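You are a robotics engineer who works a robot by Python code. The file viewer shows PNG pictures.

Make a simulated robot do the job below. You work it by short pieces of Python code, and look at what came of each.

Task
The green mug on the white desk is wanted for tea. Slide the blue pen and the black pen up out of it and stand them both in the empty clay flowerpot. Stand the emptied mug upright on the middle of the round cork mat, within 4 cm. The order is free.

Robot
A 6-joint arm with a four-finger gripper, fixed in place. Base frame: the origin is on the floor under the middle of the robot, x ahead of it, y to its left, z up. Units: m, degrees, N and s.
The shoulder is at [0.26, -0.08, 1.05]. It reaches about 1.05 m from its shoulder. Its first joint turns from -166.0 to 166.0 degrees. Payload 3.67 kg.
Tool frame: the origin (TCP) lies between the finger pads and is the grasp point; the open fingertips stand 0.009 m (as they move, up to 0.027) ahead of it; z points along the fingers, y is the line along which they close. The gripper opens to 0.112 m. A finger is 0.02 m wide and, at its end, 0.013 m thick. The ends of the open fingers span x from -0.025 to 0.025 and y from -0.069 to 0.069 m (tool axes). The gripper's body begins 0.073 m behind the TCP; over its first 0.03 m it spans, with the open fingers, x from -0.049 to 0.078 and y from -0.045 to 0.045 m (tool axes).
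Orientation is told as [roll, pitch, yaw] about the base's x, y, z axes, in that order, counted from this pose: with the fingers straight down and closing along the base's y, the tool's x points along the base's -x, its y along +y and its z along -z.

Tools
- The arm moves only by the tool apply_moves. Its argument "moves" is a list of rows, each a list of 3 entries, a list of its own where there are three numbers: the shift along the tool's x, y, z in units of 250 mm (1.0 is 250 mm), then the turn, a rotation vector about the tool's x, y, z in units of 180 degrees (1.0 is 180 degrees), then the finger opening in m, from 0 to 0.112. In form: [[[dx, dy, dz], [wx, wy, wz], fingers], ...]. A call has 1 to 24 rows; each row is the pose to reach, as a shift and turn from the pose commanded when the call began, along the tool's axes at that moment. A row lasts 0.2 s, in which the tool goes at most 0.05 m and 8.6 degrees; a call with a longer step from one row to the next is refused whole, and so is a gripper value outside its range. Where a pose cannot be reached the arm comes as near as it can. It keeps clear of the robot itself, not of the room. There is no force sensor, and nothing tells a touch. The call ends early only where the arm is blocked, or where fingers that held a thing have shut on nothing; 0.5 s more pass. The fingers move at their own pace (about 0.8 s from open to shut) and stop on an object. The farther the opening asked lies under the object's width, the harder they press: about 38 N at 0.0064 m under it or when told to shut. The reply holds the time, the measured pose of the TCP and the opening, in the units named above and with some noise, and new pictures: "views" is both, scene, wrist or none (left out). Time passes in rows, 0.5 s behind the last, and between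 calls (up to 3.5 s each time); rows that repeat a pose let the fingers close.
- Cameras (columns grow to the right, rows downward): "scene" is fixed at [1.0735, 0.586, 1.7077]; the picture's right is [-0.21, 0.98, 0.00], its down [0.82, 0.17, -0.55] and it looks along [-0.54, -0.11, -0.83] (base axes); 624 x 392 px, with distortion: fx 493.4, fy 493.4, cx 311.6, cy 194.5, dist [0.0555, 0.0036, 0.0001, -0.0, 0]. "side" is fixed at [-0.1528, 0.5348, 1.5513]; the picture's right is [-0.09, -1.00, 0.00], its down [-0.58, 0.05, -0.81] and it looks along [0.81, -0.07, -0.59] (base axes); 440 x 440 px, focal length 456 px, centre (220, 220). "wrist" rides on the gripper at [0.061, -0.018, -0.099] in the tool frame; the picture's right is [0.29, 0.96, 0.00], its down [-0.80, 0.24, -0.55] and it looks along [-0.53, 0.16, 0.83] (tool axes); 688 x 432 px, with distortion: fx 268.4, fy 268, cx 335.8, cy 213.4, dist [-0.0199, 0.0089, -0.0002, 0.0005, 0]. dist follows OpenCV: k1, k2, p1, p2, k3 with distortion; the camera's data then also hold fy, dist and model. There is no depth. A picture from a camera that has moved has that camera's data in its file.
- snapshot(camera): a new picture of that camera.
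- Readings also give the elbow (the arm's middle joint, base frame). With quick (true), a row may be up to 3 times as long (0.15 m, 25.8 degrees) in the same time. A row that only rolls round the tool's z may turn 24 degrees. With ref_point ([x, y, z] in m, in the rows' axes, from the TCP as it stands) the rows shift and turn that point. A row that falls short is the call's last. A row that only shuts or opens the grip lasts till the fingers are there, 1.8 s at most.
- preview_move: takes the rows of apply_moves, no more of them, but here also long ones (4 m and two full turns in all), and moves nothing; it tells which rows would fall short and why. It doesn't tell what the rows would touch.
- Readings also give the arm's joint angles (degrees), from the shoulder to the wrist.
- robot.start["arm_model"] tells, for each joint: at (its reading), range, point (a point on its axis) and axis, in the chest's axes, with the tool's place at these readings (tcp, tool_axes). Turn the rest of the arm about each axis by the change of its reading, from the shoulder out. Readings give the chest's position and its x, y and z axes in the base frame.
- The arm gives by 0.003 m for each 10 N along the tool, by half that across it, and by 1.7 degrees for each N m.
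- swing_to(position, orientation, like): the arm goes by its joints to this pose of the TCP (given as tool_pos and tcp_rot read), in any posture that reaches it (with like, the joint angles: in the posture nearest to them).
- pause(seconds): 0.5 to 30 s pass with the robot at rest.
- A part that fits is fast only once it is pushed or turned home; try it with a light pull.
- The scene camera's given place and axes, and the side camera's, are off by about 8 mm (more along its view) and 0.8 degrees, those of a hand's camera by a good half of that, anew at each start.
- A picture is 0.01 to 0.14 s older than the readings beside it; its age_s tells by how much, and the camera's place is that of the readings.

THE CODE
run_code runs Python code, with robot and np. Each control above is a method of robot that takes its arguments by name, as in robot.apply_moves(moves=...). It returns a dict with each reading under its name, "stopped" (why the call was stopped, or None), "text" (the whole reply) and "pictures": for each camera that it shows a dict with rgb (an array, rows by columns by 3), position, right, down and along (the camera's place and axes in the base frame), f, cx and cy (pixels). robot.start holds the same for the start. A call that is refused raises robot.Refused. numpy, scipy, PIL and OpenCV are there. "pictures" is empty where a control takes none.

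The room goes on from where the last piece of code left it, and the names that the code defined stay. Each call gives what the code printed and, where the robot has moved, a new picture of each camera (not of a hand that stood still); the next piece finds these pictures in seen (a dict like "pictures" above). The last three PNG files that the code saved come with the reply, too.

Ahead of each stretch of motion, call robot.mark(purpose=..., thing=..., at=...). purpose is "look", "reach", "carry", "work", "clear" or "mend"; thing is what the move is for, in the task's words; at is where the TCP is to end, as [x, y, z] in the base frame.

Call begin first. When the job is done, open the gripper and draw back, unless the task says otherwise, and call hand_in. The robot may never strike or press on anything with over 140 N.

Request:
begin()

```text
The code runs in /workdir/runs/start0.
time_s: 0.0
tool_pos: [0.5204, 0.1514, 1.1211]
tcp_rot: [0.0, 0.1, 0.1]
grip_width: 0.1119
joint angles: [-53.1, -7.9, 0.0, 122.0, 0.0, 65.9, 53.1]
elbow: [0.2483, -0.0946, 1.4785]
chest position: [0.2617, -0.0007, 1.0482]
chest axes: [[1.0, 0.0002, -0.0012], [-0.0002, 1.0, 0.0], [0.0012, 0.0, 1.0]]
at 0 s; pictures: scene, wrist, side
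```

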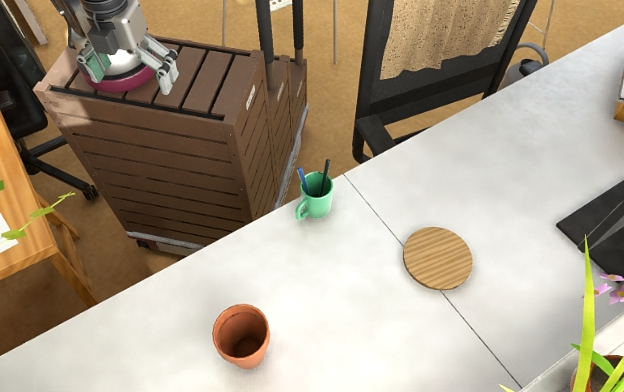

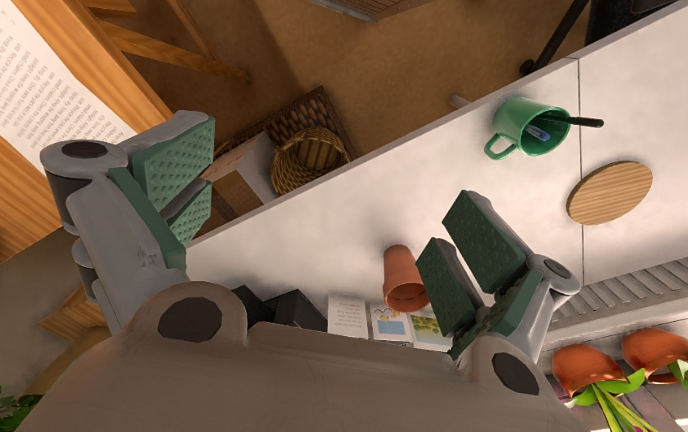

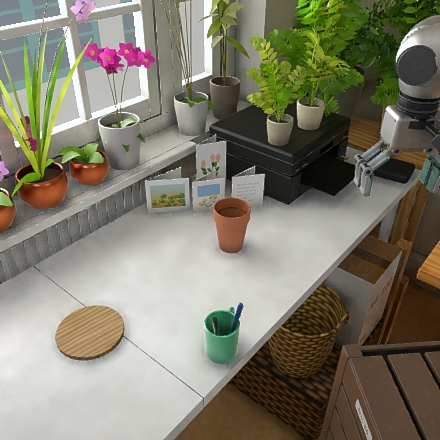

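```python
import numpy as np, cv2
from PIL import Image
S=robot.start
print(S.keys())
for k,v in S.items():
    if k not in('pictures',): print(k,v)
for c,p in S['pictures'].items():
    print(c,{k:(v if k!='rgb' else v.shape) for k,v in p.items()})
def crop(p,box,s,name):
    im=Image.fromarray(np.asarray(p['rgb']).astype('uint8')).crop(box)
    im=im.resize((im.width*s,im.height*s),Image.BICUBIC); im.save(name); return im
P=S['pictures']
crop(P['scene'],(280,145,360,235),10,'a.png')
crop(P['side'],(185,285,265,375),10,'b.png')
crop(P['wrist'],(470,80,620,180),7,'c.png')
```

```text
dict_keys(['stopped', 'text', 'time_s', 'tool_pos', 'tcp_rot', 'grip_width', 'joint angles', 'elbow', 'chest position', 'chest axes', 'pictures', 'arm_model'])
stopped None
text time_s: 0.0
tool_pos: [0.5204, 0.1514, 1.1211]
tcp_rot: [0.0, 0.1, 0.1]
grip_width: 0.1119
joint angles: [-53.1, -7.9, 0.0, 122.0, 0.0, 65.9, 53.1]
elbow: [0.2483, -0.0946, 1.4785]
chest position: [0.2617, -0.0007, 1.0482]
chest axes: [[1.0, 0.0002, -0.0012], [-0.0002, 1.0, 0.0], [0.0012, 0.0, 1.0]]
time_s 0.0
tool_pos [0.5204, 0.1514, 1.1211]
tcp_rot [0.0, 0.1, 0.1]
grip_width 0.1119
joint angles [-53.1, -7.9, 0.0, 122.0, 0.0, 65.9, 53.1]
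elbow [0.2483, -0.0946, 1.4785]
chest position [0.2617, -0.0007, 1.0482]
chest axes [[1.0, 0.0002, -0.0012], [-0.0002, 1.0, 0.0], [0.0012, 0.0, 1.0]]
arm_model {'at': [-53.14, -7.94, 0.0, 121.98, 0.03, 65.93, 53.1], 'range': [[-164.0, 164.0], [-84.0, 118.0], [0.0, 0.0], [2.0, 147.0], [-164.0, 164.0], [-115.0, 115.0], [-172.0, 172.0]], 'point': [[-0.0011, -0.08, -0.1489], [-0.0013, -0.08, 0.0011], [-0.0119, -0.0941, 0.127], [-0.0131, -0.0952, 0.4265], [0.0626, 0.0058, 0.4142], [0.258, 0.1512, 0.3102], [0.2581, 0.1513, 0.2402]], 'axis': [[0.0012, 0.0, -1.0], [-0.8001, 0.5999, -0.0009], [0.0, 0.0, 0.0], [-0.8001, 0.5999, -0.0009], [0.5483, 0.7307, -0.4068], [-0.8, 0.6, -0.0005], [0.0011, 0.0006, -1.0]], 'slides': [False, False, False, False, False, False, False], 'tcp': [0.2583, 0.1514, 0.0737], 'tool_axes': [[-1.0, -0.0005, -0.0011], [-0.0005, 1.0, 0.0006], [0.0011, 0.0006, -1.0]]}
scene {'position': array([1.0735, 0.586 , 1.7077]), 'right': array([-0.2078,  0.9782,  0.    ]), 'down': array([ 0.8157,  0.1733, -0.5519]), 'along': array([-0.5399, -0.1147, -0.8339]), 'f': 493.4, 'cx': 311.6, 'cy': 194.5, 'fy': 493.4, 'dist': array([ 0.0555,  0.0036,  0.0001, -0.    ,  0.    ]), 'model': 'radial', 'age_s': 0.044, 'rgb': (392, 624, 3)}
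wrist {'position': array([0.4595, 0.1324, 1.2199]), 'right': array([-2.886e-01,  9.574e-01,  6.000e-04]), 'down': array([0.797 , 0.2399, 0.5542]), 'along': array([ 0.5305,  0.1604, -0.8324]), 'f': 268.4, 'cx': 335.8, 'cy': 213.4, 'fy': 268.0, 'dist': array([-0.0199,  0.0089, -0.0002,  0.0005,  0.    ]), 'model': 'radial', 'age_s': 0.047, 'rgb': (432, 688, 3)}
side {'position': array([-0.1528,  0.5348,  1.5513]), 'right': array([-0.0889, -0.996 ,  0.    ]), 'down': array([-0.5849,  0.0522, -0.8094]), 'along': array([ 0.8062, -0.072 , -0.5872]), 'f': 456.2, 'cx': 220.0, 'cy': 220.0, 'age_s': 0.031, 'rgb': (440, 440, 3)}
at 0 s; pictures: a.png, b.png, c.png
```

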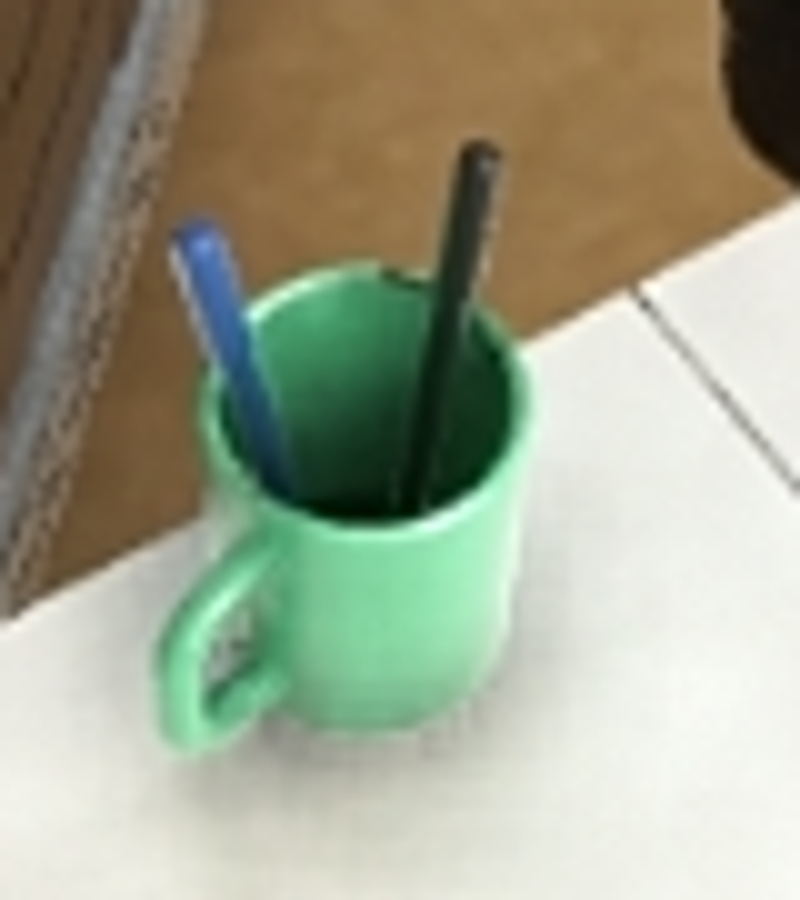

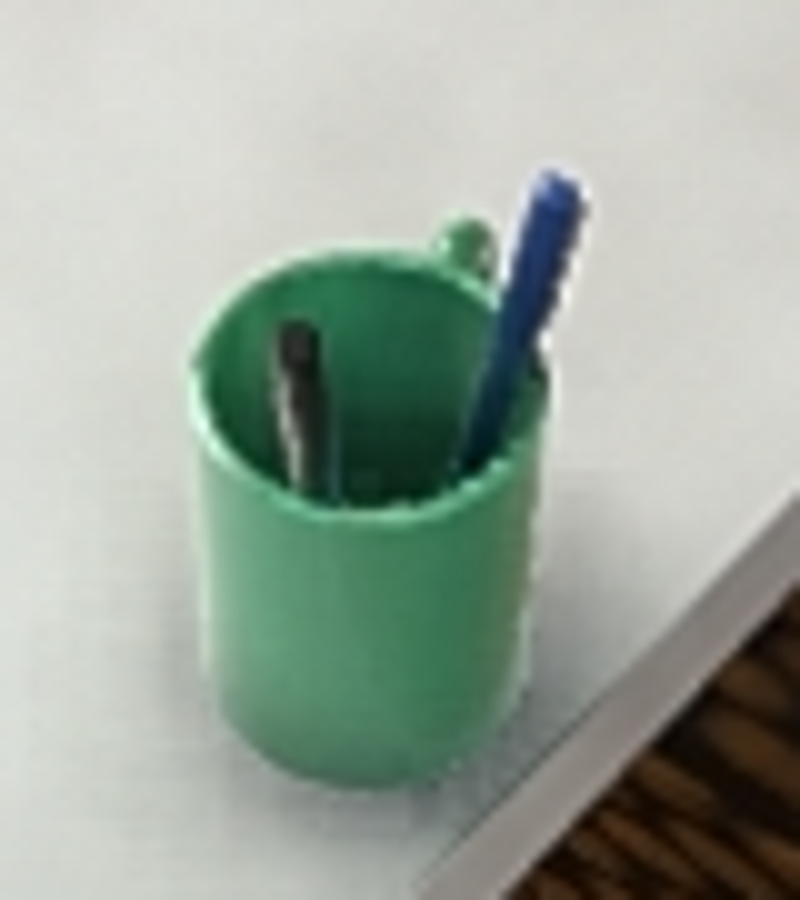

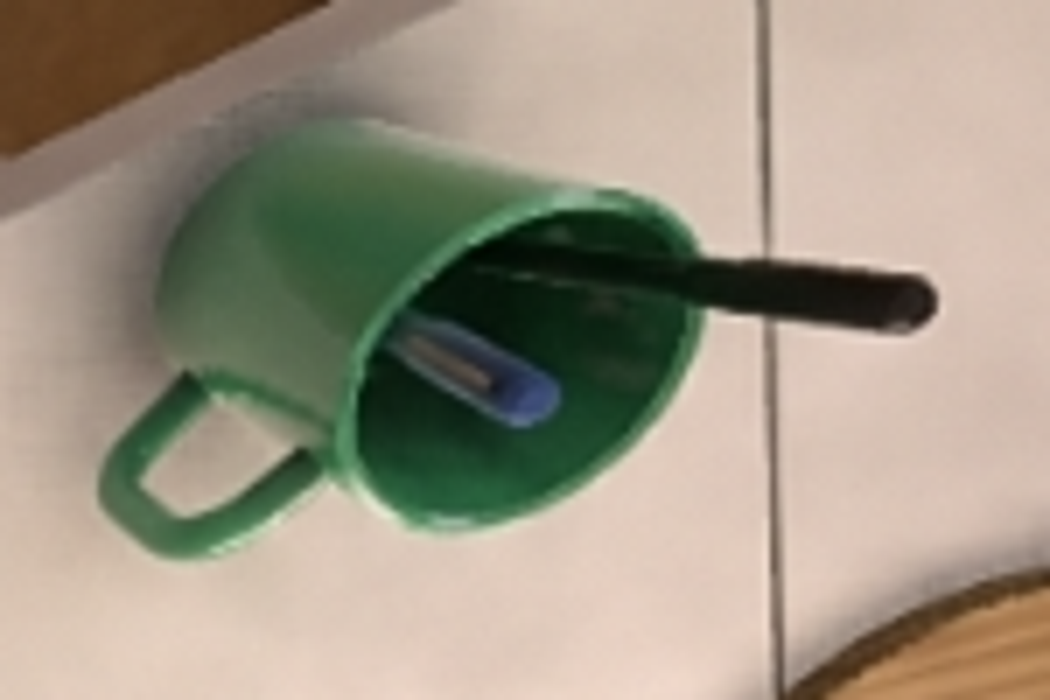

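```python
def cropi(p,box,s):
    im=Image.fromarray(np.asarray(p['rgb']).astype('uint8')).crop(box)
    return im.resize((im.width*s,im.height*s),Image.BICUBIC)
def hcat(ims,name):
    W=sum(i.width for i in ims);H=max(i.height for i in ims)
    o=Image.new('RGB',(W,H));x=0
    for i in ims:o.paste(i,(x,0));x+=i.width
    o.save(name)
hcat([cropi(P['scene'],(200,295,280,375),7),cropi(P['side'],(195,185,275,265),7),cropi(P['wrist'],(370,238,450,318),7)],'a.png')
hcat([cropi(P['scene'],(398,218,478,298),7),cropi(P['side'],(50,290,130,370),7),cropi(P['wrist'],(560,150,660,230),7)],'b.png')
crop(P['wrist'],(0,0,688,432),2,'c.png')
```

```text
at 0 s; pictures: a.png, b.png, c.png
```

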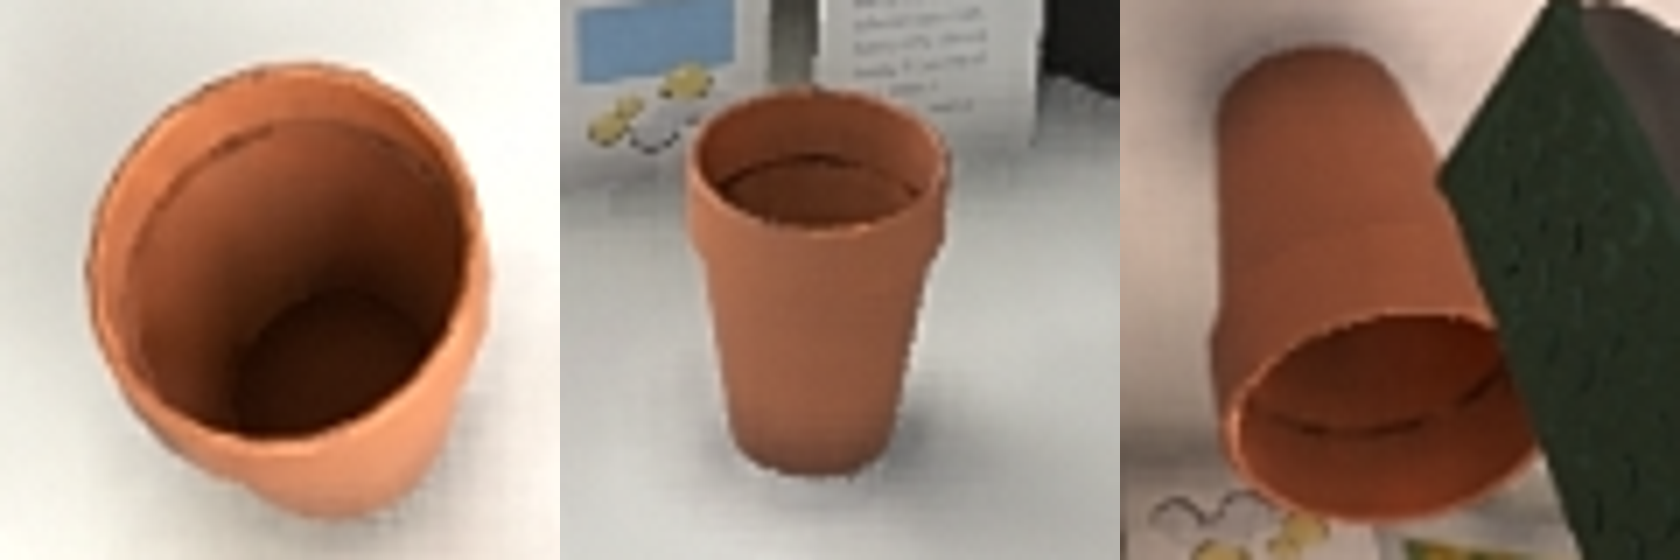

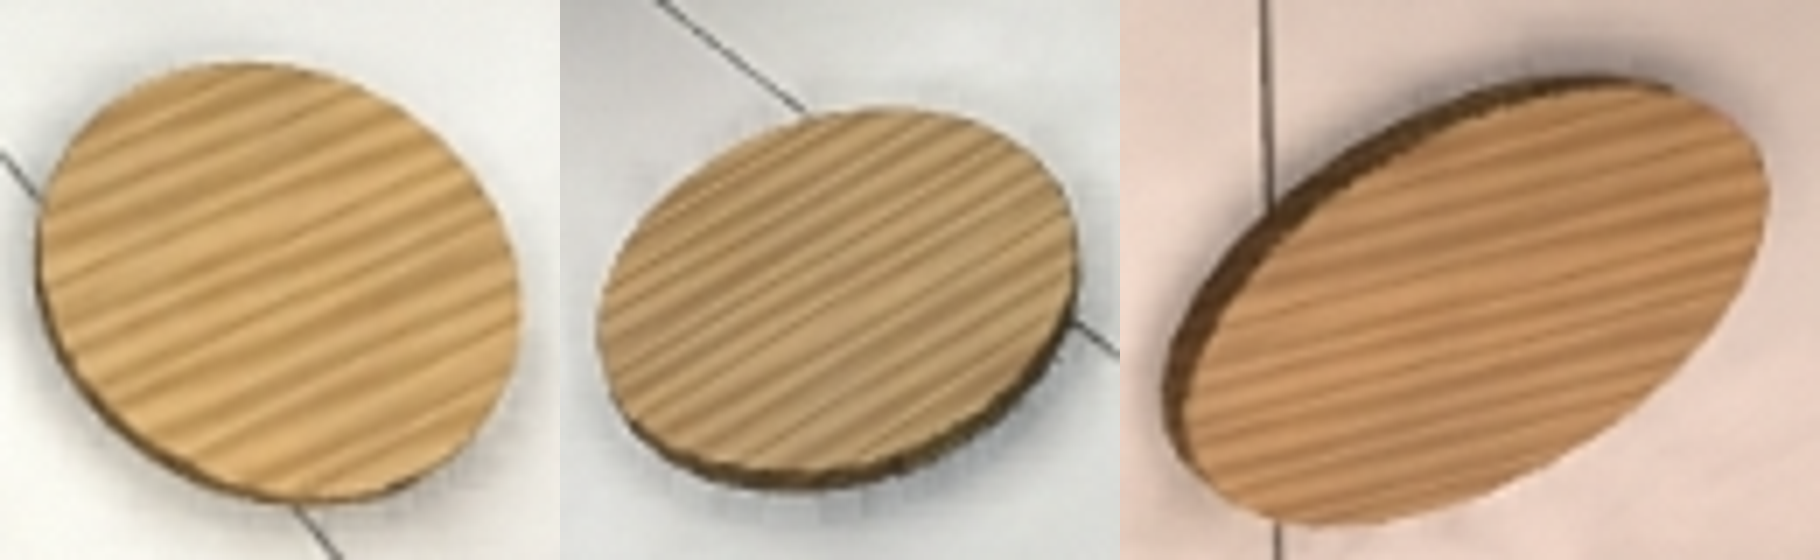

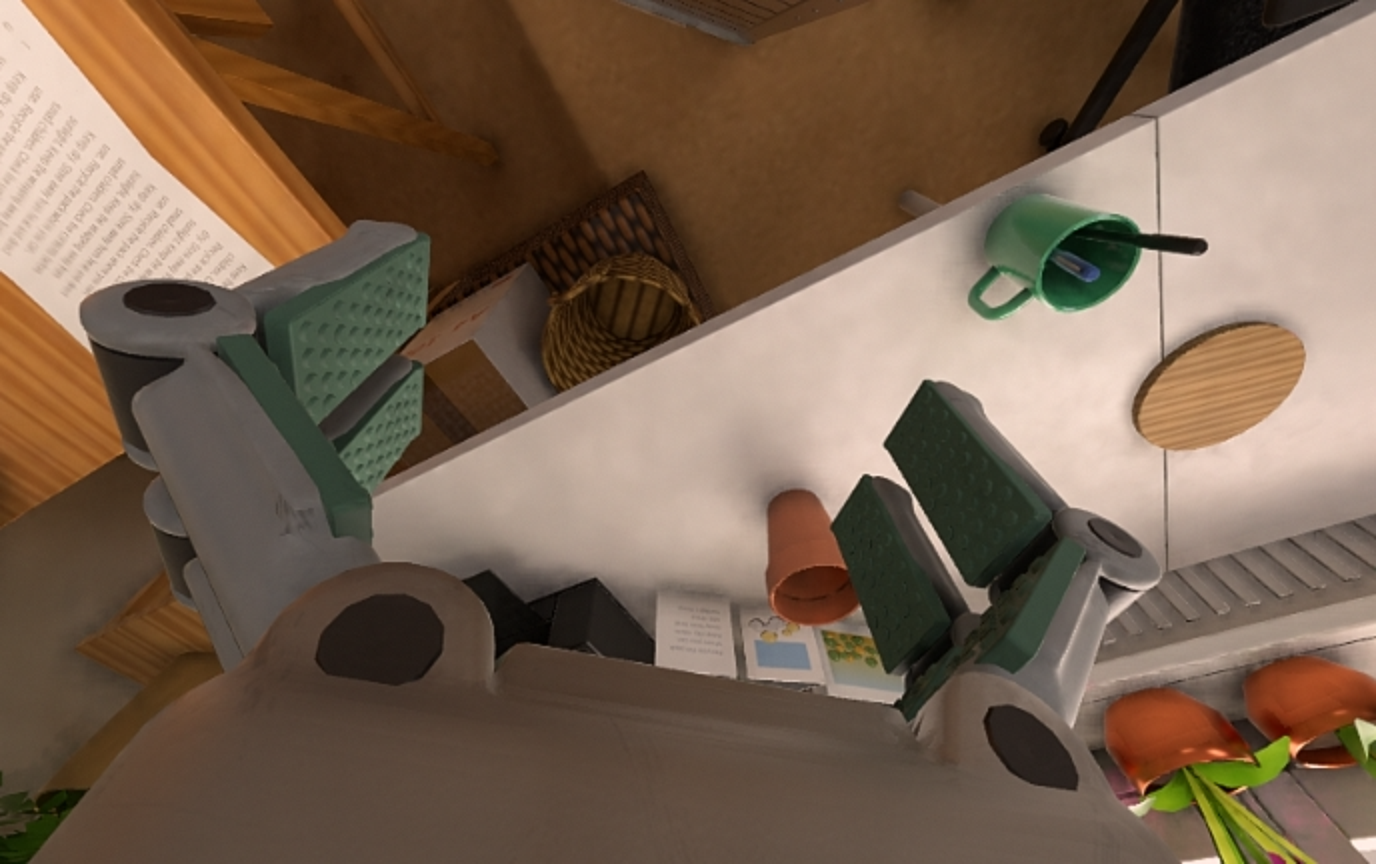

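```python
from scipy.spatial.transform import Rotation as Rot
from scipy.optimize import least_squares
def camR(p): 
    M=np.array([p['right'],p['down'],p['along']]).T
    U,_,Vt=np.linalg.svd(M); return U@Vt
def Kd(p):
    return np.array([[p['f'],0,p['cx']],[0,p.get('fy',p['f']),p['cy']],[0,0,1]]), np.array(p.get('dist',np.zeros(5)),float)
def ray(p,uv):
    K,d=Kd(p); n=cv2.undistortPoints(np.array([[uv]],float),K,d)[0,0]
    v=camR(p)@np.array([n[0],n[1],1]); return np.array(p['position']),v/np.linalg.norm(v)
def proj(p,X):
    K,d=Kd(p); X=np.atleast_2d(X); c=(X-p['position'])@camR(p)
    return cv2.projectPoints(c.astype(float),np.zeros(3),np.zeros(3),K,d)[0][:,0]
def tri(obs):
    A=np.zeros((3,3));b=np.zeros(3);rs=[ray(p,uv) for p,uv in obs]
    for o,v in rs:
        M=np.eye(3)-np.outer(v,v);A+=M;b+=M@o
    X=np.linalg.solve(A,b)
    return X,[round(float(np.linalg.norm(np.cross(X-o,v))),4) for o,v in rs]
def onz(p,uv,z):
    o,v=ray(p,uv);return o+v*(z-o[2])/v[2]
def px(x0,y0,s,u,v): return (x0+u/s-0.5,y0+v/s-0.5)
sc,sd,wr=P['scene'],P['side'],P['wrist']
pts={
'blue':[px(280,145,10,197,232),px(185,285,10,559,188),px(470,80,7,530,398)],
'black':[px(280,145,10,482,153),px(185,285,10,297,335),px(470,80,7,912,303)],
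'mugrim':[px(280,145,10,368,400),px(185,285,10,370,385),px(470,80,7,520,362)],
'potrim':[px(200,295,7,285,258),px(195,185,7,818-560,160),px(370,238,7,1390-1120,418)],
'mat':[px(398,218,7,281,279),px(50,290,7,836-560,288),px(560,150,7,1476-1120,306)],
'seam':[(343.5,174.5),(203.5,399.5),(578.3,58.8)],
}
np.set_printoptions(precision=4,suppress=True)
for k,v in pts.items():
    print(k,tri(list(zip([sc,sd,wr],v))), tri(list(zip([sc,sd],v[:2]))), tri([(sc,v[0]),(wr,v[2])]))
hcat([cropi(sc,(325,160,365,200),14),cropi(sd,(185,380,225,420),14),cropi(wr,(558,40,598,80),14)],'a.png')
```

```text
blue (array([0.4821, 0.4324, 0.8773]), [0.0054, 0.0049, 0.0071]) (array([0.4798, 0.4355, 0.8831]), [0.002, 0.002]) (array([0.4807, 0.4296, 0.8765]), [0.0056, 0.0056])
black (array([0.4482, 0.4875, 0.8765]), [0.0048, 0.0054, 0.0065]) (array([0.4466, 0.49  , 0.8824]), [0.0025, 0.0025]) (array([0.4464, 0.4846, 0.8752]), [0.0048, 0.0048])
mugrim (array([0.4804, 0.4697, 0.8246]), [0.0052, 0.0057, 0.007]) (array([0.4783, 0.4727, 0.8306]), [0.0027, 0.0027]) (array([0.4789, 0.4664, 0.8239]), [0.0052, 0.0052])
potrim (array([0.8363, 0.4083, 0.867 ]), [0.0056, 0.0082, 0.0098]) (array([0.8326, 0.4136, 0.8735]), [0.0032, 0.0032]) (array([0.8339, 0.4035, 0.8656]), [0.0064, 0.0064])
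mat (array([0.5536, 0.7584, 0.7431]), [0.0063, 0.0102, 0.0054]) (array([0.553 , 0.7592, 0.7488]), [0.0076, 0.0076]) (array([0.5525, 0.7518, 0.7426]), [0.0014, 0.0014])
seam (array([0.3723, 0.5168, 0.7297]), [0.0045, 0.004, 0.0051]) (array([0.37  , 0.5184, 0.7341]), [0.0025, 0.0025]) (array([0.3729, 0.5138, 0.7318]), [0.0042, 0.0042])
at 0 s; pictures: a.png
```

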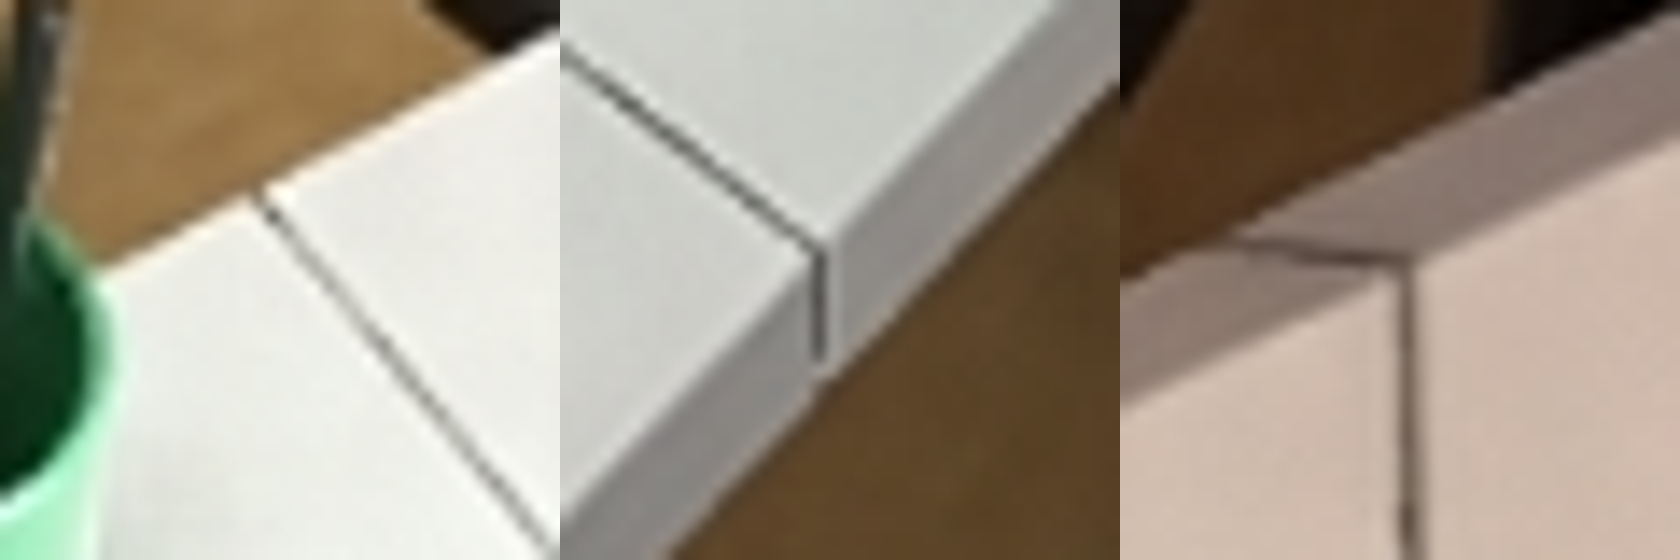

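```python
from PIL import ImageDraw
R0=np.diag([-1.,1,-1])
def toolR(rpy): return Rot.from_euler('xyz',rpy,degrees=True).as_matrix()@R0
Rt=toolR(S['tcp_rot']);pt=np.array(S['tool_pos'])
tips=np.array([[x,y,0.009] for x in(-.025,-.005,.005,.025) for y in(-.056,.056)])
def overlay(p,box,s,X,col='red',r=2,im=None):
    im=im or cropi(p,box,s);d=ImageDraw.Draw(im)
    for u,v in proj(p,X):
        u=(u+.5-box[0])*s;v=(v+.5-box[1])*s
        d.ellipse([u-r,v-r,u+r,v+r],fill=col)
    return im
W=tips@Rt.T+pt
overlay(sc,(60,0,200,110),8,W).save('a.png')
overlay(sd,(340,110,440,210),9,W).save('b.png')
overlay(wr,(0,0,688,432),2,W).save('c.png')
```

```text
at 0 s; pictures: a.png, b.png, c.png
```

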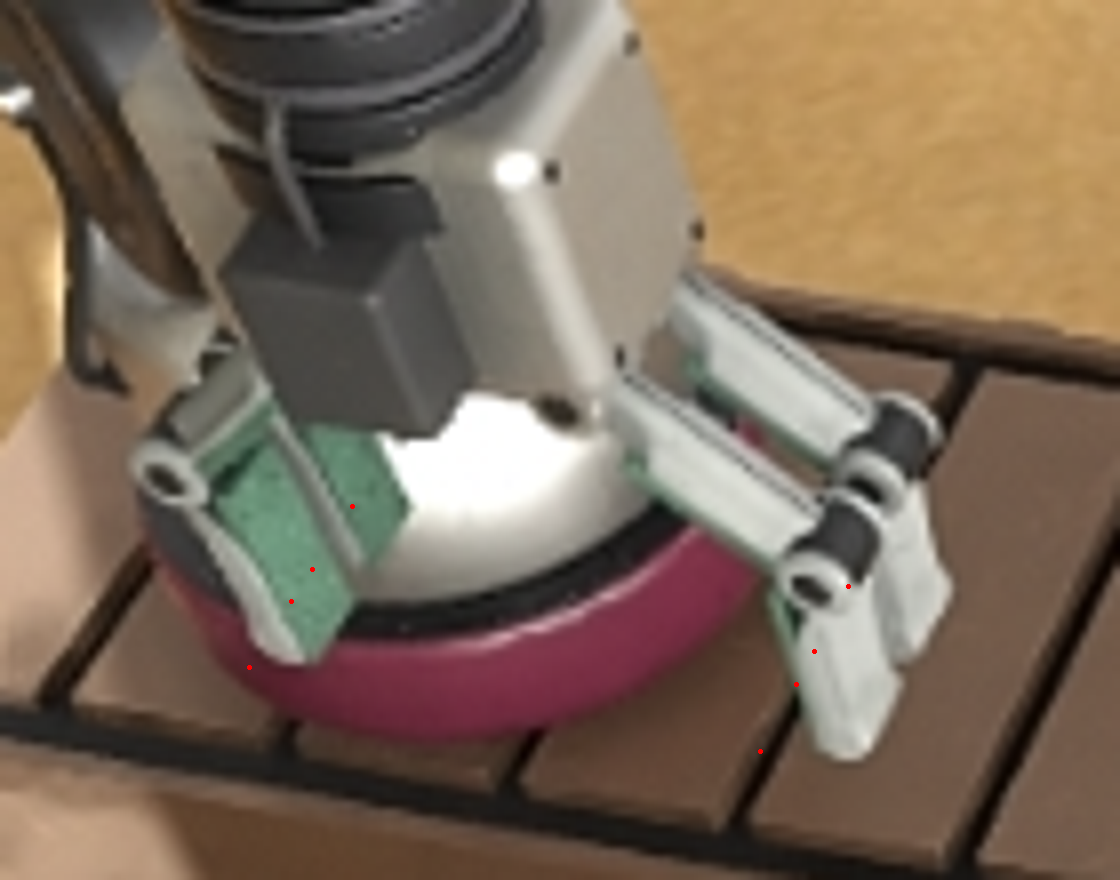

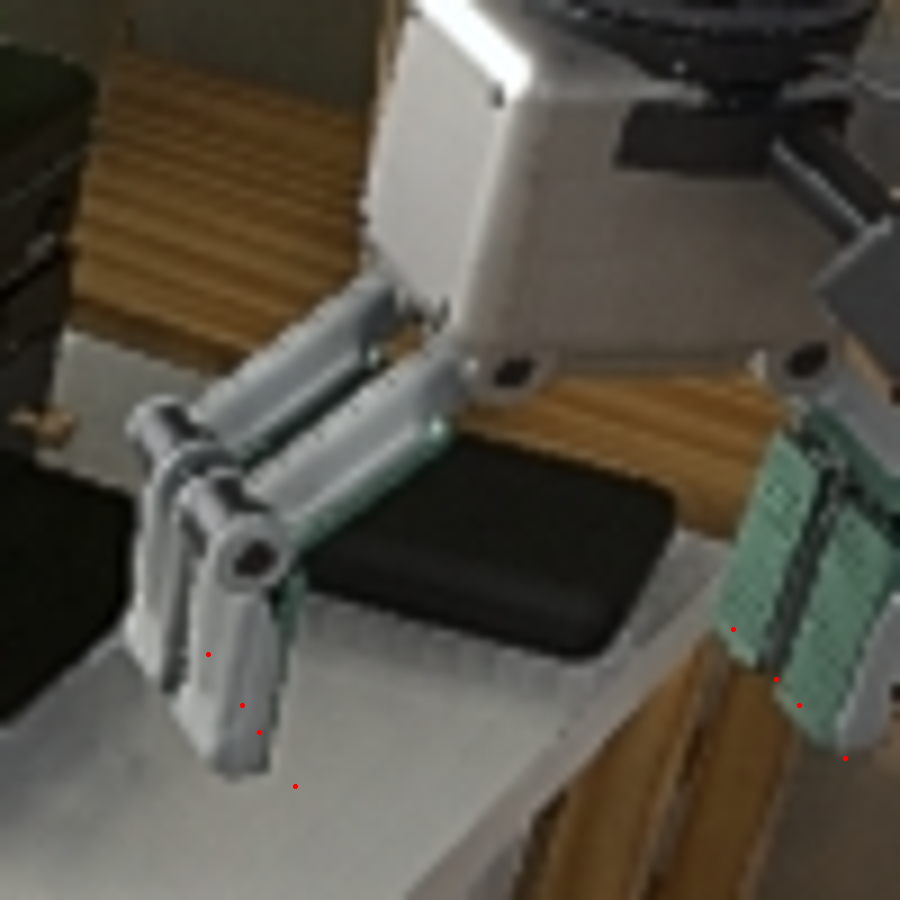

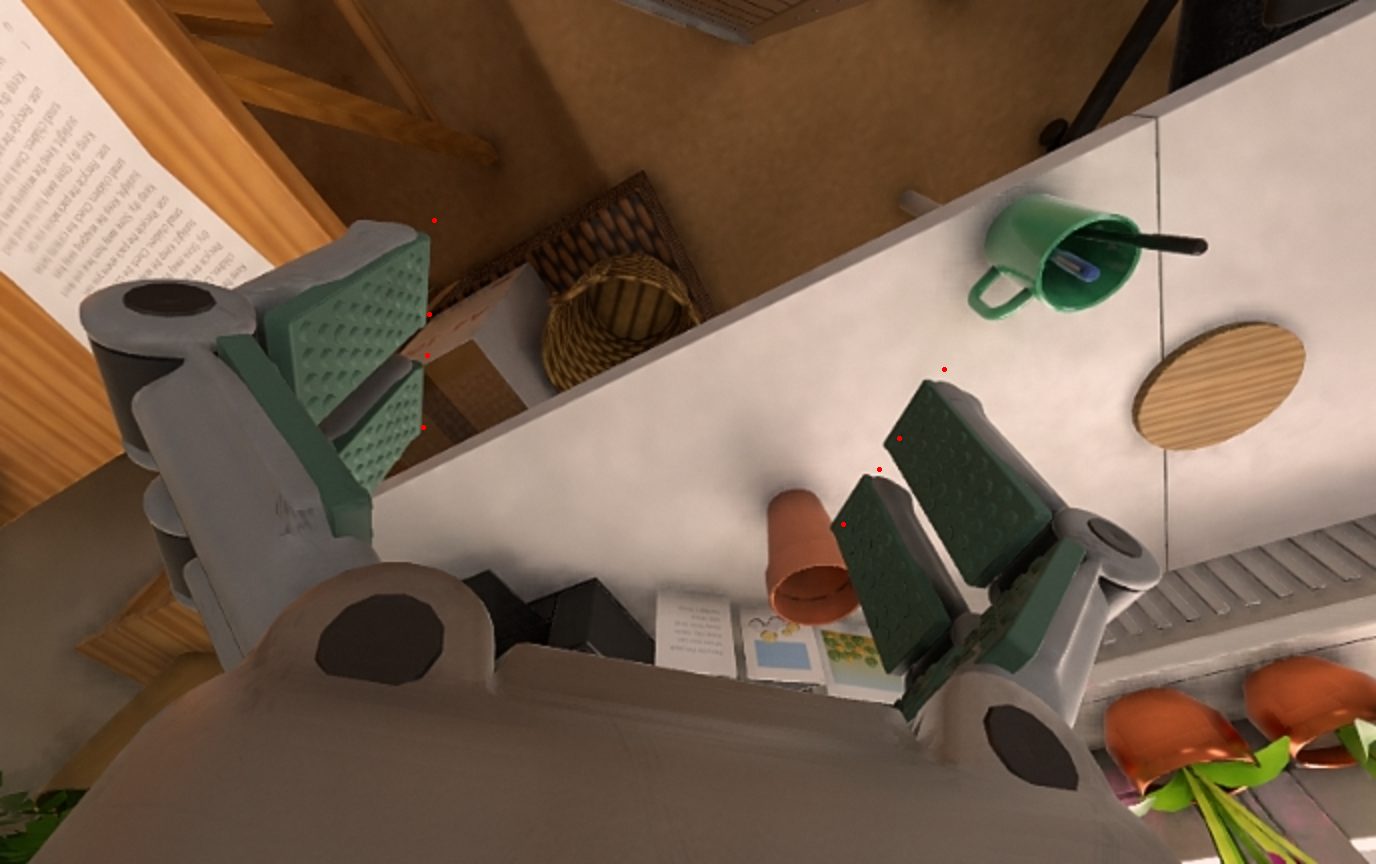

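```python
fo={'scene':[((-.025,-.056),px(60,0,8,310,665)),((-.005,-.056),px(60,0,8,356,600)),((.005,-.056),px(60,0,8,368,568)),((.025,-.056),px(60,0,8,412,507)),((-.025,.056),px(60,0,8,818,752))],
'side':[((.025,-.056),px(340,110,9,830,748)),((.005,-.056),px(340,110,9,778,700)),((-.005,-.056),px(340,110,9,757,668)),((-.025,-.056),px(340,110,9,716,622)),((.025,.056),px(340,110,9,270,772))],
'wrist':[((.025,-.056),px(0,0,2,431,235)),((.005,-.056),px(0,0,2,427,322)),((-.005,-.056),px(0,0,2,424,363)),((-.025,-.056),px(0,0,2,421,432)),((.025,.056),px(0,0,2,925,379)),((.005,.056),px(0,0,2,884,444)),((-.005,.056),px(0,0,2,864,474)),((-.025,.056),px(0,0,2,831,527))]}
pts['seam']=[px(325,160,14,256,195),px(185,380,14,820-560,252),px(558,40,14,1406-1120,265)]
def corr(p,c):
    q=dict(p);R=camR(p);q['position']=np.array(p['position'])+R@c[:3]
    R2=R@Rot.from_rotvec(c[3:6]).as_matrix()
    q['right'],q['down'],q['along']=R2.T;return q
names=list(pts);cn=['scene','side','wrist']
X0=np.array([tri(list(zip([sc,sd,wr],pts[k])))[0] for k in names])
def res(x):
    r=[];X=x[18:-1].reshape(-1,3);dz=x[-1]
    for i,c in enumerate(cn):
        cc=x[6*i:6*i+6];q=corr(P[c],cc);k=.6 if c=='wrist' else 1
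        r+=list(cc[:3]/(k*np.array([.005,.005,.008])))+list(cc[3:]/(k*np.radians(.5)))
        for j,n in enumerate(names):
            r+=list((proj(q,X[j])[0]-pts[n][i])/(0.4 if n in('blue','black','seam') else 1.0))
        for (a,b),uv in fo[c]:
            r+=list((proj(q,pt+Rt@np.array([a,b,.009+dz]))[0]-uv)/(1.0 if c=='wrist' else .8))
    r.append(dz/.001)
    return np.array(r)
sol=least_squares(res,np.r_[np.zeros(18),X0.ravel(),0],x_scale=.01)
print(sol.cost,sol.x[:18].reshape(3,6),sol.x[-1]);print(np.round(sol.fun,1))
C={c:sol.x[6*i:6*i+6] for i,c in enumerate(cn)}
for n,X in zip(names,sol.x[18:-1].reshape(-1,3)):print(n,X)
```

```text
11.304307784784054 [[-0.0032 -0.0005 -0.0116 -0.0017 -0.0033 -0.0072]
 [ 0.0038  0.0025  0.0134 -0.0029  0.007  -0.0104]
 [ 0.0024 -0.001  -0.0038  0.0022  0.0003 -0.002 ]] 3.178600193344912e-05
[-0.6 -0.1 -1.4 -0.2 -0.4 -0.8 -0.2  0.7 -0.1  0.1 -0.1  0.  -0.1  0.2
  0.6 -1.4  0.3 -0.   0.2 -0.1 -0.6 -0.1  0.7 -0.   0.  -0.2 -0.7 -0.3
  0.8  0.5  1.7 -0.3  0.8 -1.2  0.3 -0.1  0.4  0.6  0.   0.1  0.4 -0.3
 -0.3  0.2 -0.2 -0.4 -0.6  0.4  0.2 -0.5 -0.   0.3 -0.4 -0.4 -0.1  0.1
  0.8 -0.3 -0.8  0.4  0.1 -0.4  0.4 -0.2  0.2  0.4  0.   0.1  0.5 -0.3
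 -1.1  0.6 -0.2 -0.4  0.1 -0.4 -0.3  1.   0.2  0.1  0.   0.1  0.3 -0.9
 -0.4  0.1  0.1 -0.1 -0.3  0.   0. ]
blue [0.4797 0.4257 0.8785]
black [0.4453 0.4802 0.8782]
mugrim [0.4778 0.4628 0.8259]
potrim [0.8363 0.4036 0.863 ]
mat [0.5497 0.7507 0.7438]
seam [0.3712 0.5075 0.7367]
at 0 s; pictures: none, as the robot has not moved
```

```python
Q={c:corr(P[c],C[c]) for c in cn}
def circ(c,r,n=60):
    a=np.linspace(0,2*np.pi,n,endpoint=False);return np.array(c)+np.c_[r*np.cos(a),r*np.sin(a),0*a]
def fitcirc(obs,x0):
    def f(x):
        r=[]
        for q,uvs in obs:
            pp=proj(q,circ(x[:3],x[3],720))
            for uv in uvs:
                r.append(cv2.pointPolygonTest(((pp-uv)*100).astype('float32'),(0.,0.),True)/100)
        return r
    s=least_squares(f,x0,diff_step=1e-3,x_scale=.01);return s.x,np.std(s.fun)
mugr=fitcirc([(Q['scene'],[px(280,145,10,*a) for a in[(198,410),(370,260),(538,390),(370,540),(250,305),(495,495),(240,500)]]),
(Q['side'],[px(185,285,10,*a) for a in[(188,385),(370,243),(553,385),(370,527),(240,287),(240,483),(500,483)]]),
(Q['wrist'],[px(470,80,7,*a) for a in[(335,430),(600,188),(708,290),(450,533),(600,462),(430,258),(680,380)]])],[.478,.463,.826,.037])
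potr=fitcirc([(Q['scene'],[px(200,295,7,*a) for a in[(88,275),(300,61),(478,235),(265,458),(150,125),(420,110),(420,388),(140,405)]]),
(Q['side'],[px(195,185,7,a[0]-560,a[1]) for a in[(688,162),(818,86),(948,160),(818,236)]]),
(Q['wrist'],[px(370,238,7,a[0]-1120,a[1]) for a in[(1228,440),(1420,310),(1370,521),(1300,340),(1490,485)]])],[.836,.404,.863,.048])
matr=fitcirc([(Q['scene'],[px(398,218,7,*a) for a in[(41,240),(250,61),(522,310),(320,499),(440,140),(120,410),(100,115)]]),
(Q['side'],[px(50,290,7,a[0]-560,a[1]) for a in[(596,330),(890,106),(1076,250),(790,472),(700,160),(990,410)]]),
(Q['wrist'],[px(560,150,7,a[0]-1120,a[1]) for a in[(1183,410),(1620,86),(1771,200),(1330,526),(1620,410),(1350,180)]])],[.55,.75,.744,.075])
print(mugr,potr,matr)
def plane(q,a,b):
    o,v=ray(q,a);_,w=ray(q,b);n=np.cross(v,w);return n/np.linalg.norm(n)
def axis(ns):
    d=np.linalg.svd(np.array(ns))[2][-1];d=d*np.sign(d[2]);return d,np.array(ns)@d
bl=axis([plane(Q['scene'],px(280,145,10,200,232),px(280,145,10,285,490)),plane(Q['side'],px(185,285,10,559,188),px(185,285,10,478,465)),plane(Q['wrist'],px(470,80,7,530,398),px(470,80,7,400,330))])
bk=axis([plane(Q['scene'],px(280,145,10,482,153),px(280,145,10,412,505)),plane(Q['side'],px(185,285,10,297,335),px(185,285,10,313,495)),plane(Q['wrist'],px(470,80,7,912,303),px(470,80,7,490,255))])
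print(bl,bk)
zt=.7367
mug=np.r_[circ(mugr[0][:3],mugr[0][3]),circ([*mugr[0][:2],zt],mugr[0][3]-.002)]
tops=sol.x[18:24].reshape(2,3)
mug=np.r_[mug,[tops[0]-t*bl[0] for t in np.arange(0,.151,.01)],[tops[1]-t*bk[0] for t in np.arange(0,.151,.01)]]
hcat([overlay(Q['scene'],(280,145,360,235),7,mug),overlay(Q['side'],(185,285,265,375),7,mug),overlay(Q['wrist'],(470,80,620,180),6,mug)],'a.png')
pot=np.r_[circ(potr[0][:3],potr[0][3]),circ([*potr[0][:2],zt],.034)]
hcat([overlay(Q['scene'],(200,295,280,375),7,pot),overlay(Q['side'],(195,185,275,265),7,pot),overlay(Q['wrist'],(370,238,450,318),7,pot)],'b.png')
```

```text
(array([0.4787, 0.4627, 0.8262, 0.0366]), np.float64(0.43440406917905033)) (array([0.8353, 0.4036, 0.8646, 0.0485]), np.float64(0.5654122371689684)) (array([0.552 , 0.7487, 0.7465, 0.0739]), np.float64(0.42962211894984065))
(array([ 0.0083, -0.177 ,  0.9842]), array([-0.0076, -0.0065, -0.0057])) (array([-0.176 ,  0.077 ,  0.9814]), array([0.005 , 0.005 , 0.0002]))
at 0 s; pictures: b.png
```

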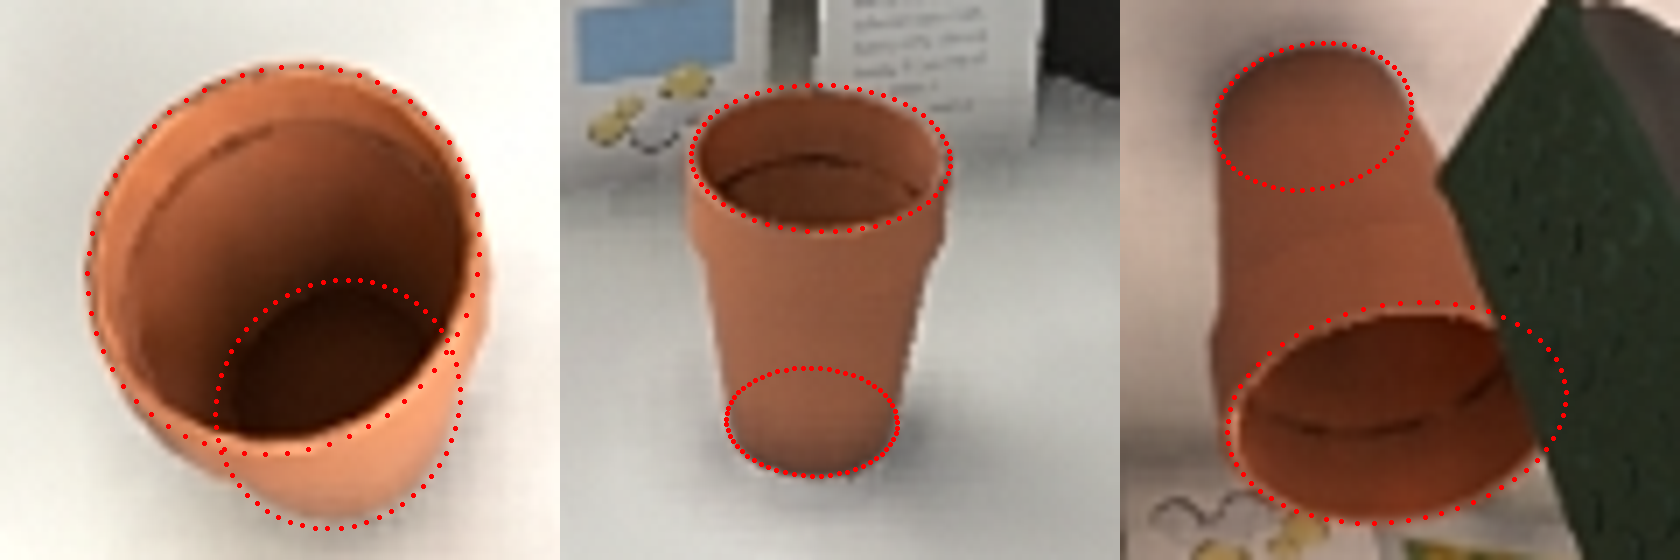

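View /workdir/runs/start0/a.png

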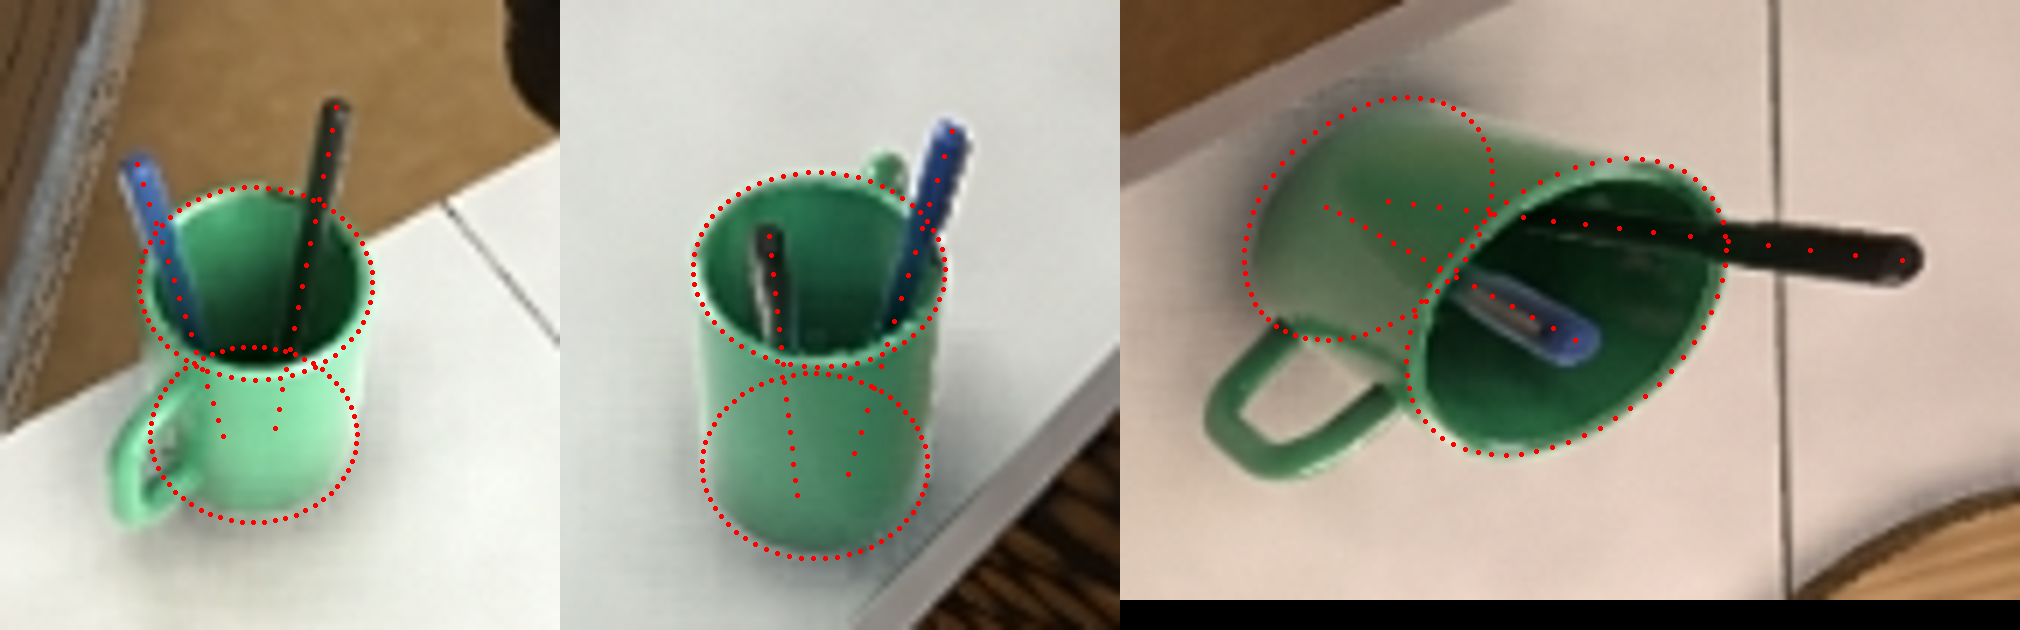

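```python
from scipy.spatial.transform import Slerp
from scipy.ndimage import gaussian_filter1d
cmd={'p':np.array([0.5202,0.1510,1.1214]),'R':toolR([0,0,0]),'g':0.112}
def alignR(up,yaw):
    up=np.array(up,float);up/=np.linalg.norm(up);ax=np.cross([0,0,1],up);s=np.linalg.norm(ax)
    T=Rot.from_rotvec(ax/s*np.arcsin(s)).as_matrix() if s>1e-9 else np.eye(3)
    return T@toolR([0,0,yaw])
def path(wps,v=0.045,w=7.8,blend=0.03,ramp=2.5):
    """wps: list of (p,R,g); corners rounded, speed eased in and out"""
    wps=[(cmd['p'],cmd['R'],cmd['g'])]+list(wps)
    ps=np.array([a[0] for a in wps]);Rs=Rot.from_matrix(np.array([a[1] for a in wps]));gs=np.array([a[2] for a in wps])
    d=[max(np.linalg.norm(ps[i+1]-ps[i])/v,np.degrees((Rs[i].inv()*Rs[i+1]).magnitude())/w,1e-3) for i in range(len(ps)-1)]
    t=np.r_[0,np.cumsum(d)];T=t[-1]
    qs=Rs.as_quat()
    for i in range(1,len(qs)):
        if qs[i]@qs[i-1]<0:qs[i]*=-1
    Y=np.c_[ps,qs,gs]
    lin=lambda s:np.array([np.interp(s,t,Y[:,k]) for k in range(8)])
    def at(s):
        for i in range(1,len(t)-1):
            b=min(blend/v,d[i-1]/2,d[i]/2)
            if abs(s-t[i])<b:
                u=(s-t[i]+b)/(2*b);return (1-u)**2*lin(t[i]-b)+2*u*(1-u)*Y[i]+u*u*lin(t[i]+b)
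        return lin(s)
    n=1
    while True:
        k=np.arange(n)+.5;sp=np.minimum(1,np.minimum(k,n-k)/ramp)
        if sp.sum()>=T:break
        n+=1
    out=[]
    for s in np.cumsum(sp)/sp.sum()*T:
        y=at(s);out.append((y[:3],Rot.from_quat(y[3:7]).as_matrix(),float(np.clip(y[7],0,.112))))
    return out
def rows(ps):
    return [[(cmd['R'].T@(p-cmd['p'])/.25).tolist(),(Rot.from_matrix(cmd['R'].T@R).as_rotvec()/np.pi).tolist(),round(g,4)] for p,R,g in ps]
def go(ps):
    global last
    last=robot.apply_moves(moves=rows(ps))
    cmd.update(p=ps[-1][0].copy(),R=ps[-1][1].copy(),g=ps[-1][2])
    print(len(ps),'rows; stopped:',last['stopped']);print(last['text'])
    print('cmd',cmd['p'],'err',np.array(last['tool_pos'])-cmd['p'],np.degrees(Rot.from_matrix(toolR(last['tcp_rot'])@cmd['R'].T).as_rotvec()))
    return last
blue_top,black_top=tops[0].copy(),tops[1].copy();blue_ax,black_ax=bl[0],bk[0]
Rk=alignR(black_ax,90)
gk=black_top-Rk[:,0]*.015
pre=gk+black_ax*.06
pl=path([(pre+black_ax*.05,Rk,.045),(pre,Rk,.045)],blend=.04)
print(len(pl),pre);print(robot.preview_move(moves=rows(pl))['text'])
print(robot.preview_move(moves=rows([(gk,Rk,.04),(gk+black_ax*.15,Rk,0),(np.array([.835,.404,1.04]),toolR([0,0,90]),0),(np.array([.835,.404,.885]),alignR([0,-.12,1],90),0),(np.array([.835,.404,.885]),alignR([-.12,0,1],0),0),(np.array([.478,.463,.8]),toolR([0,0,-30]),0),(np.array([.552,.749,.81]),toolR([0,0,-30]),0)]))['text'])
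print('handle',tri([(Q['scene'],px(280,145,10,178,660)),(Q['side'],px(185,285,10,468,235)),(Q['wrist'],px(470,80,7,180,542))]))
```

```text
16 [0.4349 0.4998 0.9359]
every row is in reach
would fall short: row 7 (row 7: the arm is stretched; short by 0.072 m and 0.0 degrees; no clear posture reaches the last pose from here)
handle (array([0.5383, 0.4346, 0.8028]), [0.0007, 0.001, 0.0003])
at 0 s; pictures: scene, wrist, side
```

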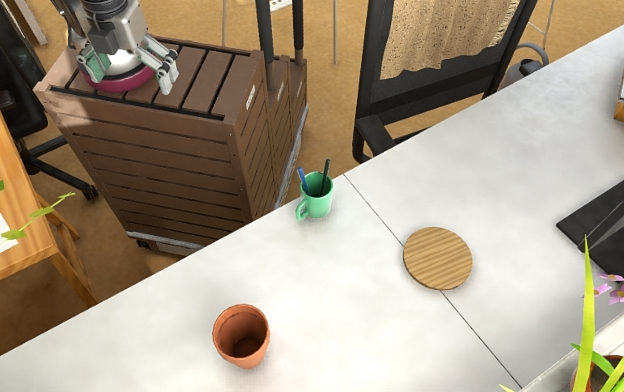

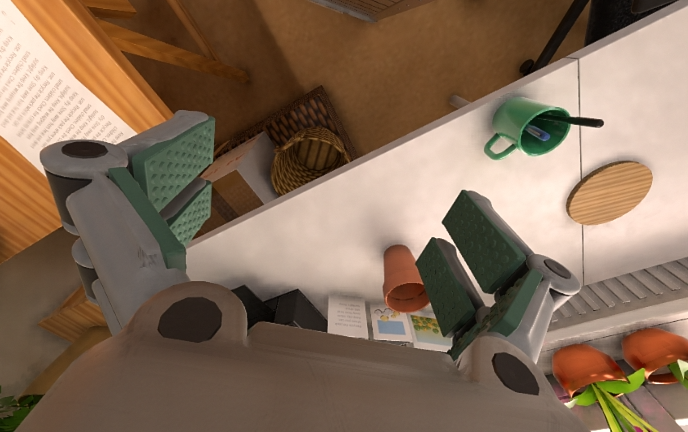

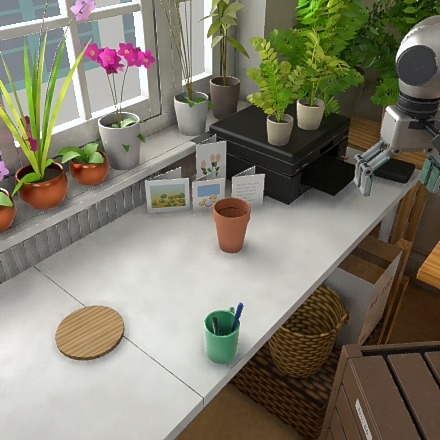

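```python
robot.mark(purpose="reach",thing="black pen",at=gk.tolist())
go(pl);
```

```text
16 rows; stopped: None
time_s: 4.2
tool_pos: [0.4345, 0.5011, 0.9374]
tcp_rot: [-9.9, 4.5, 89.5]
grip_width: 0.0449
joint angles: [-83.8, 36.2, 0.0, 93.5, -12.9, 54.3, 1.8]
elbow: [0.2882, 0.1998, 1.3681]
joints allow a turn about the tool's z of: [170.0, -170.0]
chest position: [0.2604, 0.0002, 1.049]
chest axes: [[1.0, 0.0, -0.0011], [0.0, 1.0, -0.0012], [0.0011, 0.0012, 1.0]]
cmd [0.4349 0.4998 0.9359] err [-0.0004  0.0013  0.0015] [-0.0814  0.2669 -0.1277]
at 4 s; pictures: scene, wrist, side
```

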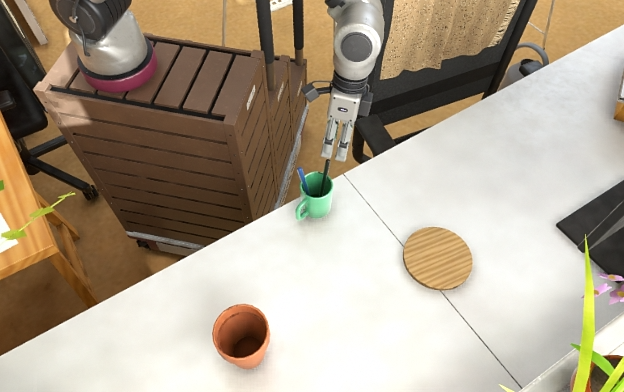

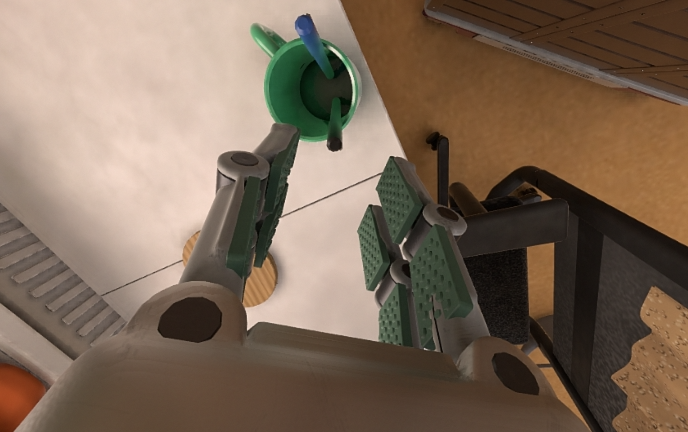

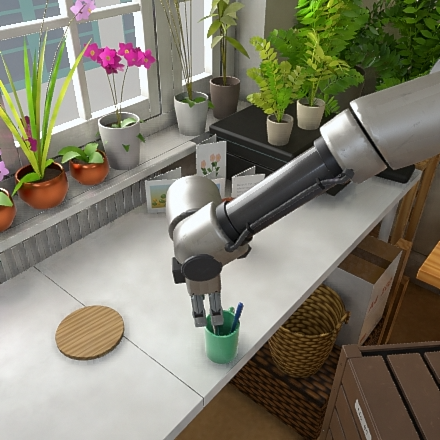

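```python
P1=dict(seen);L1=last
Q1={c:corr(seen[c],C[c]) for c in cn}
def ftips(L,z):
    h=L['grip_width']/2
    return np.array([[x,y,z] for x in(-.025,-.005,.005,.025) for y in(-h,h)])@toolR(L['tcp_rot']).T+np.array(L['tool_pos'])
X=np.r_[mug,ftips(last,.0265)]
overlay(Q1['wrist'],(230,0,450,270),4,X).save('a1.png')
hcat([overlay(Q1['scene'],(285,115,375,235),8,X),overlay(Q1['side'],(170,260,260,380),8,X)],'b1.png')
```

```text
at 4 s; pictures: a1.png, b1.png
```

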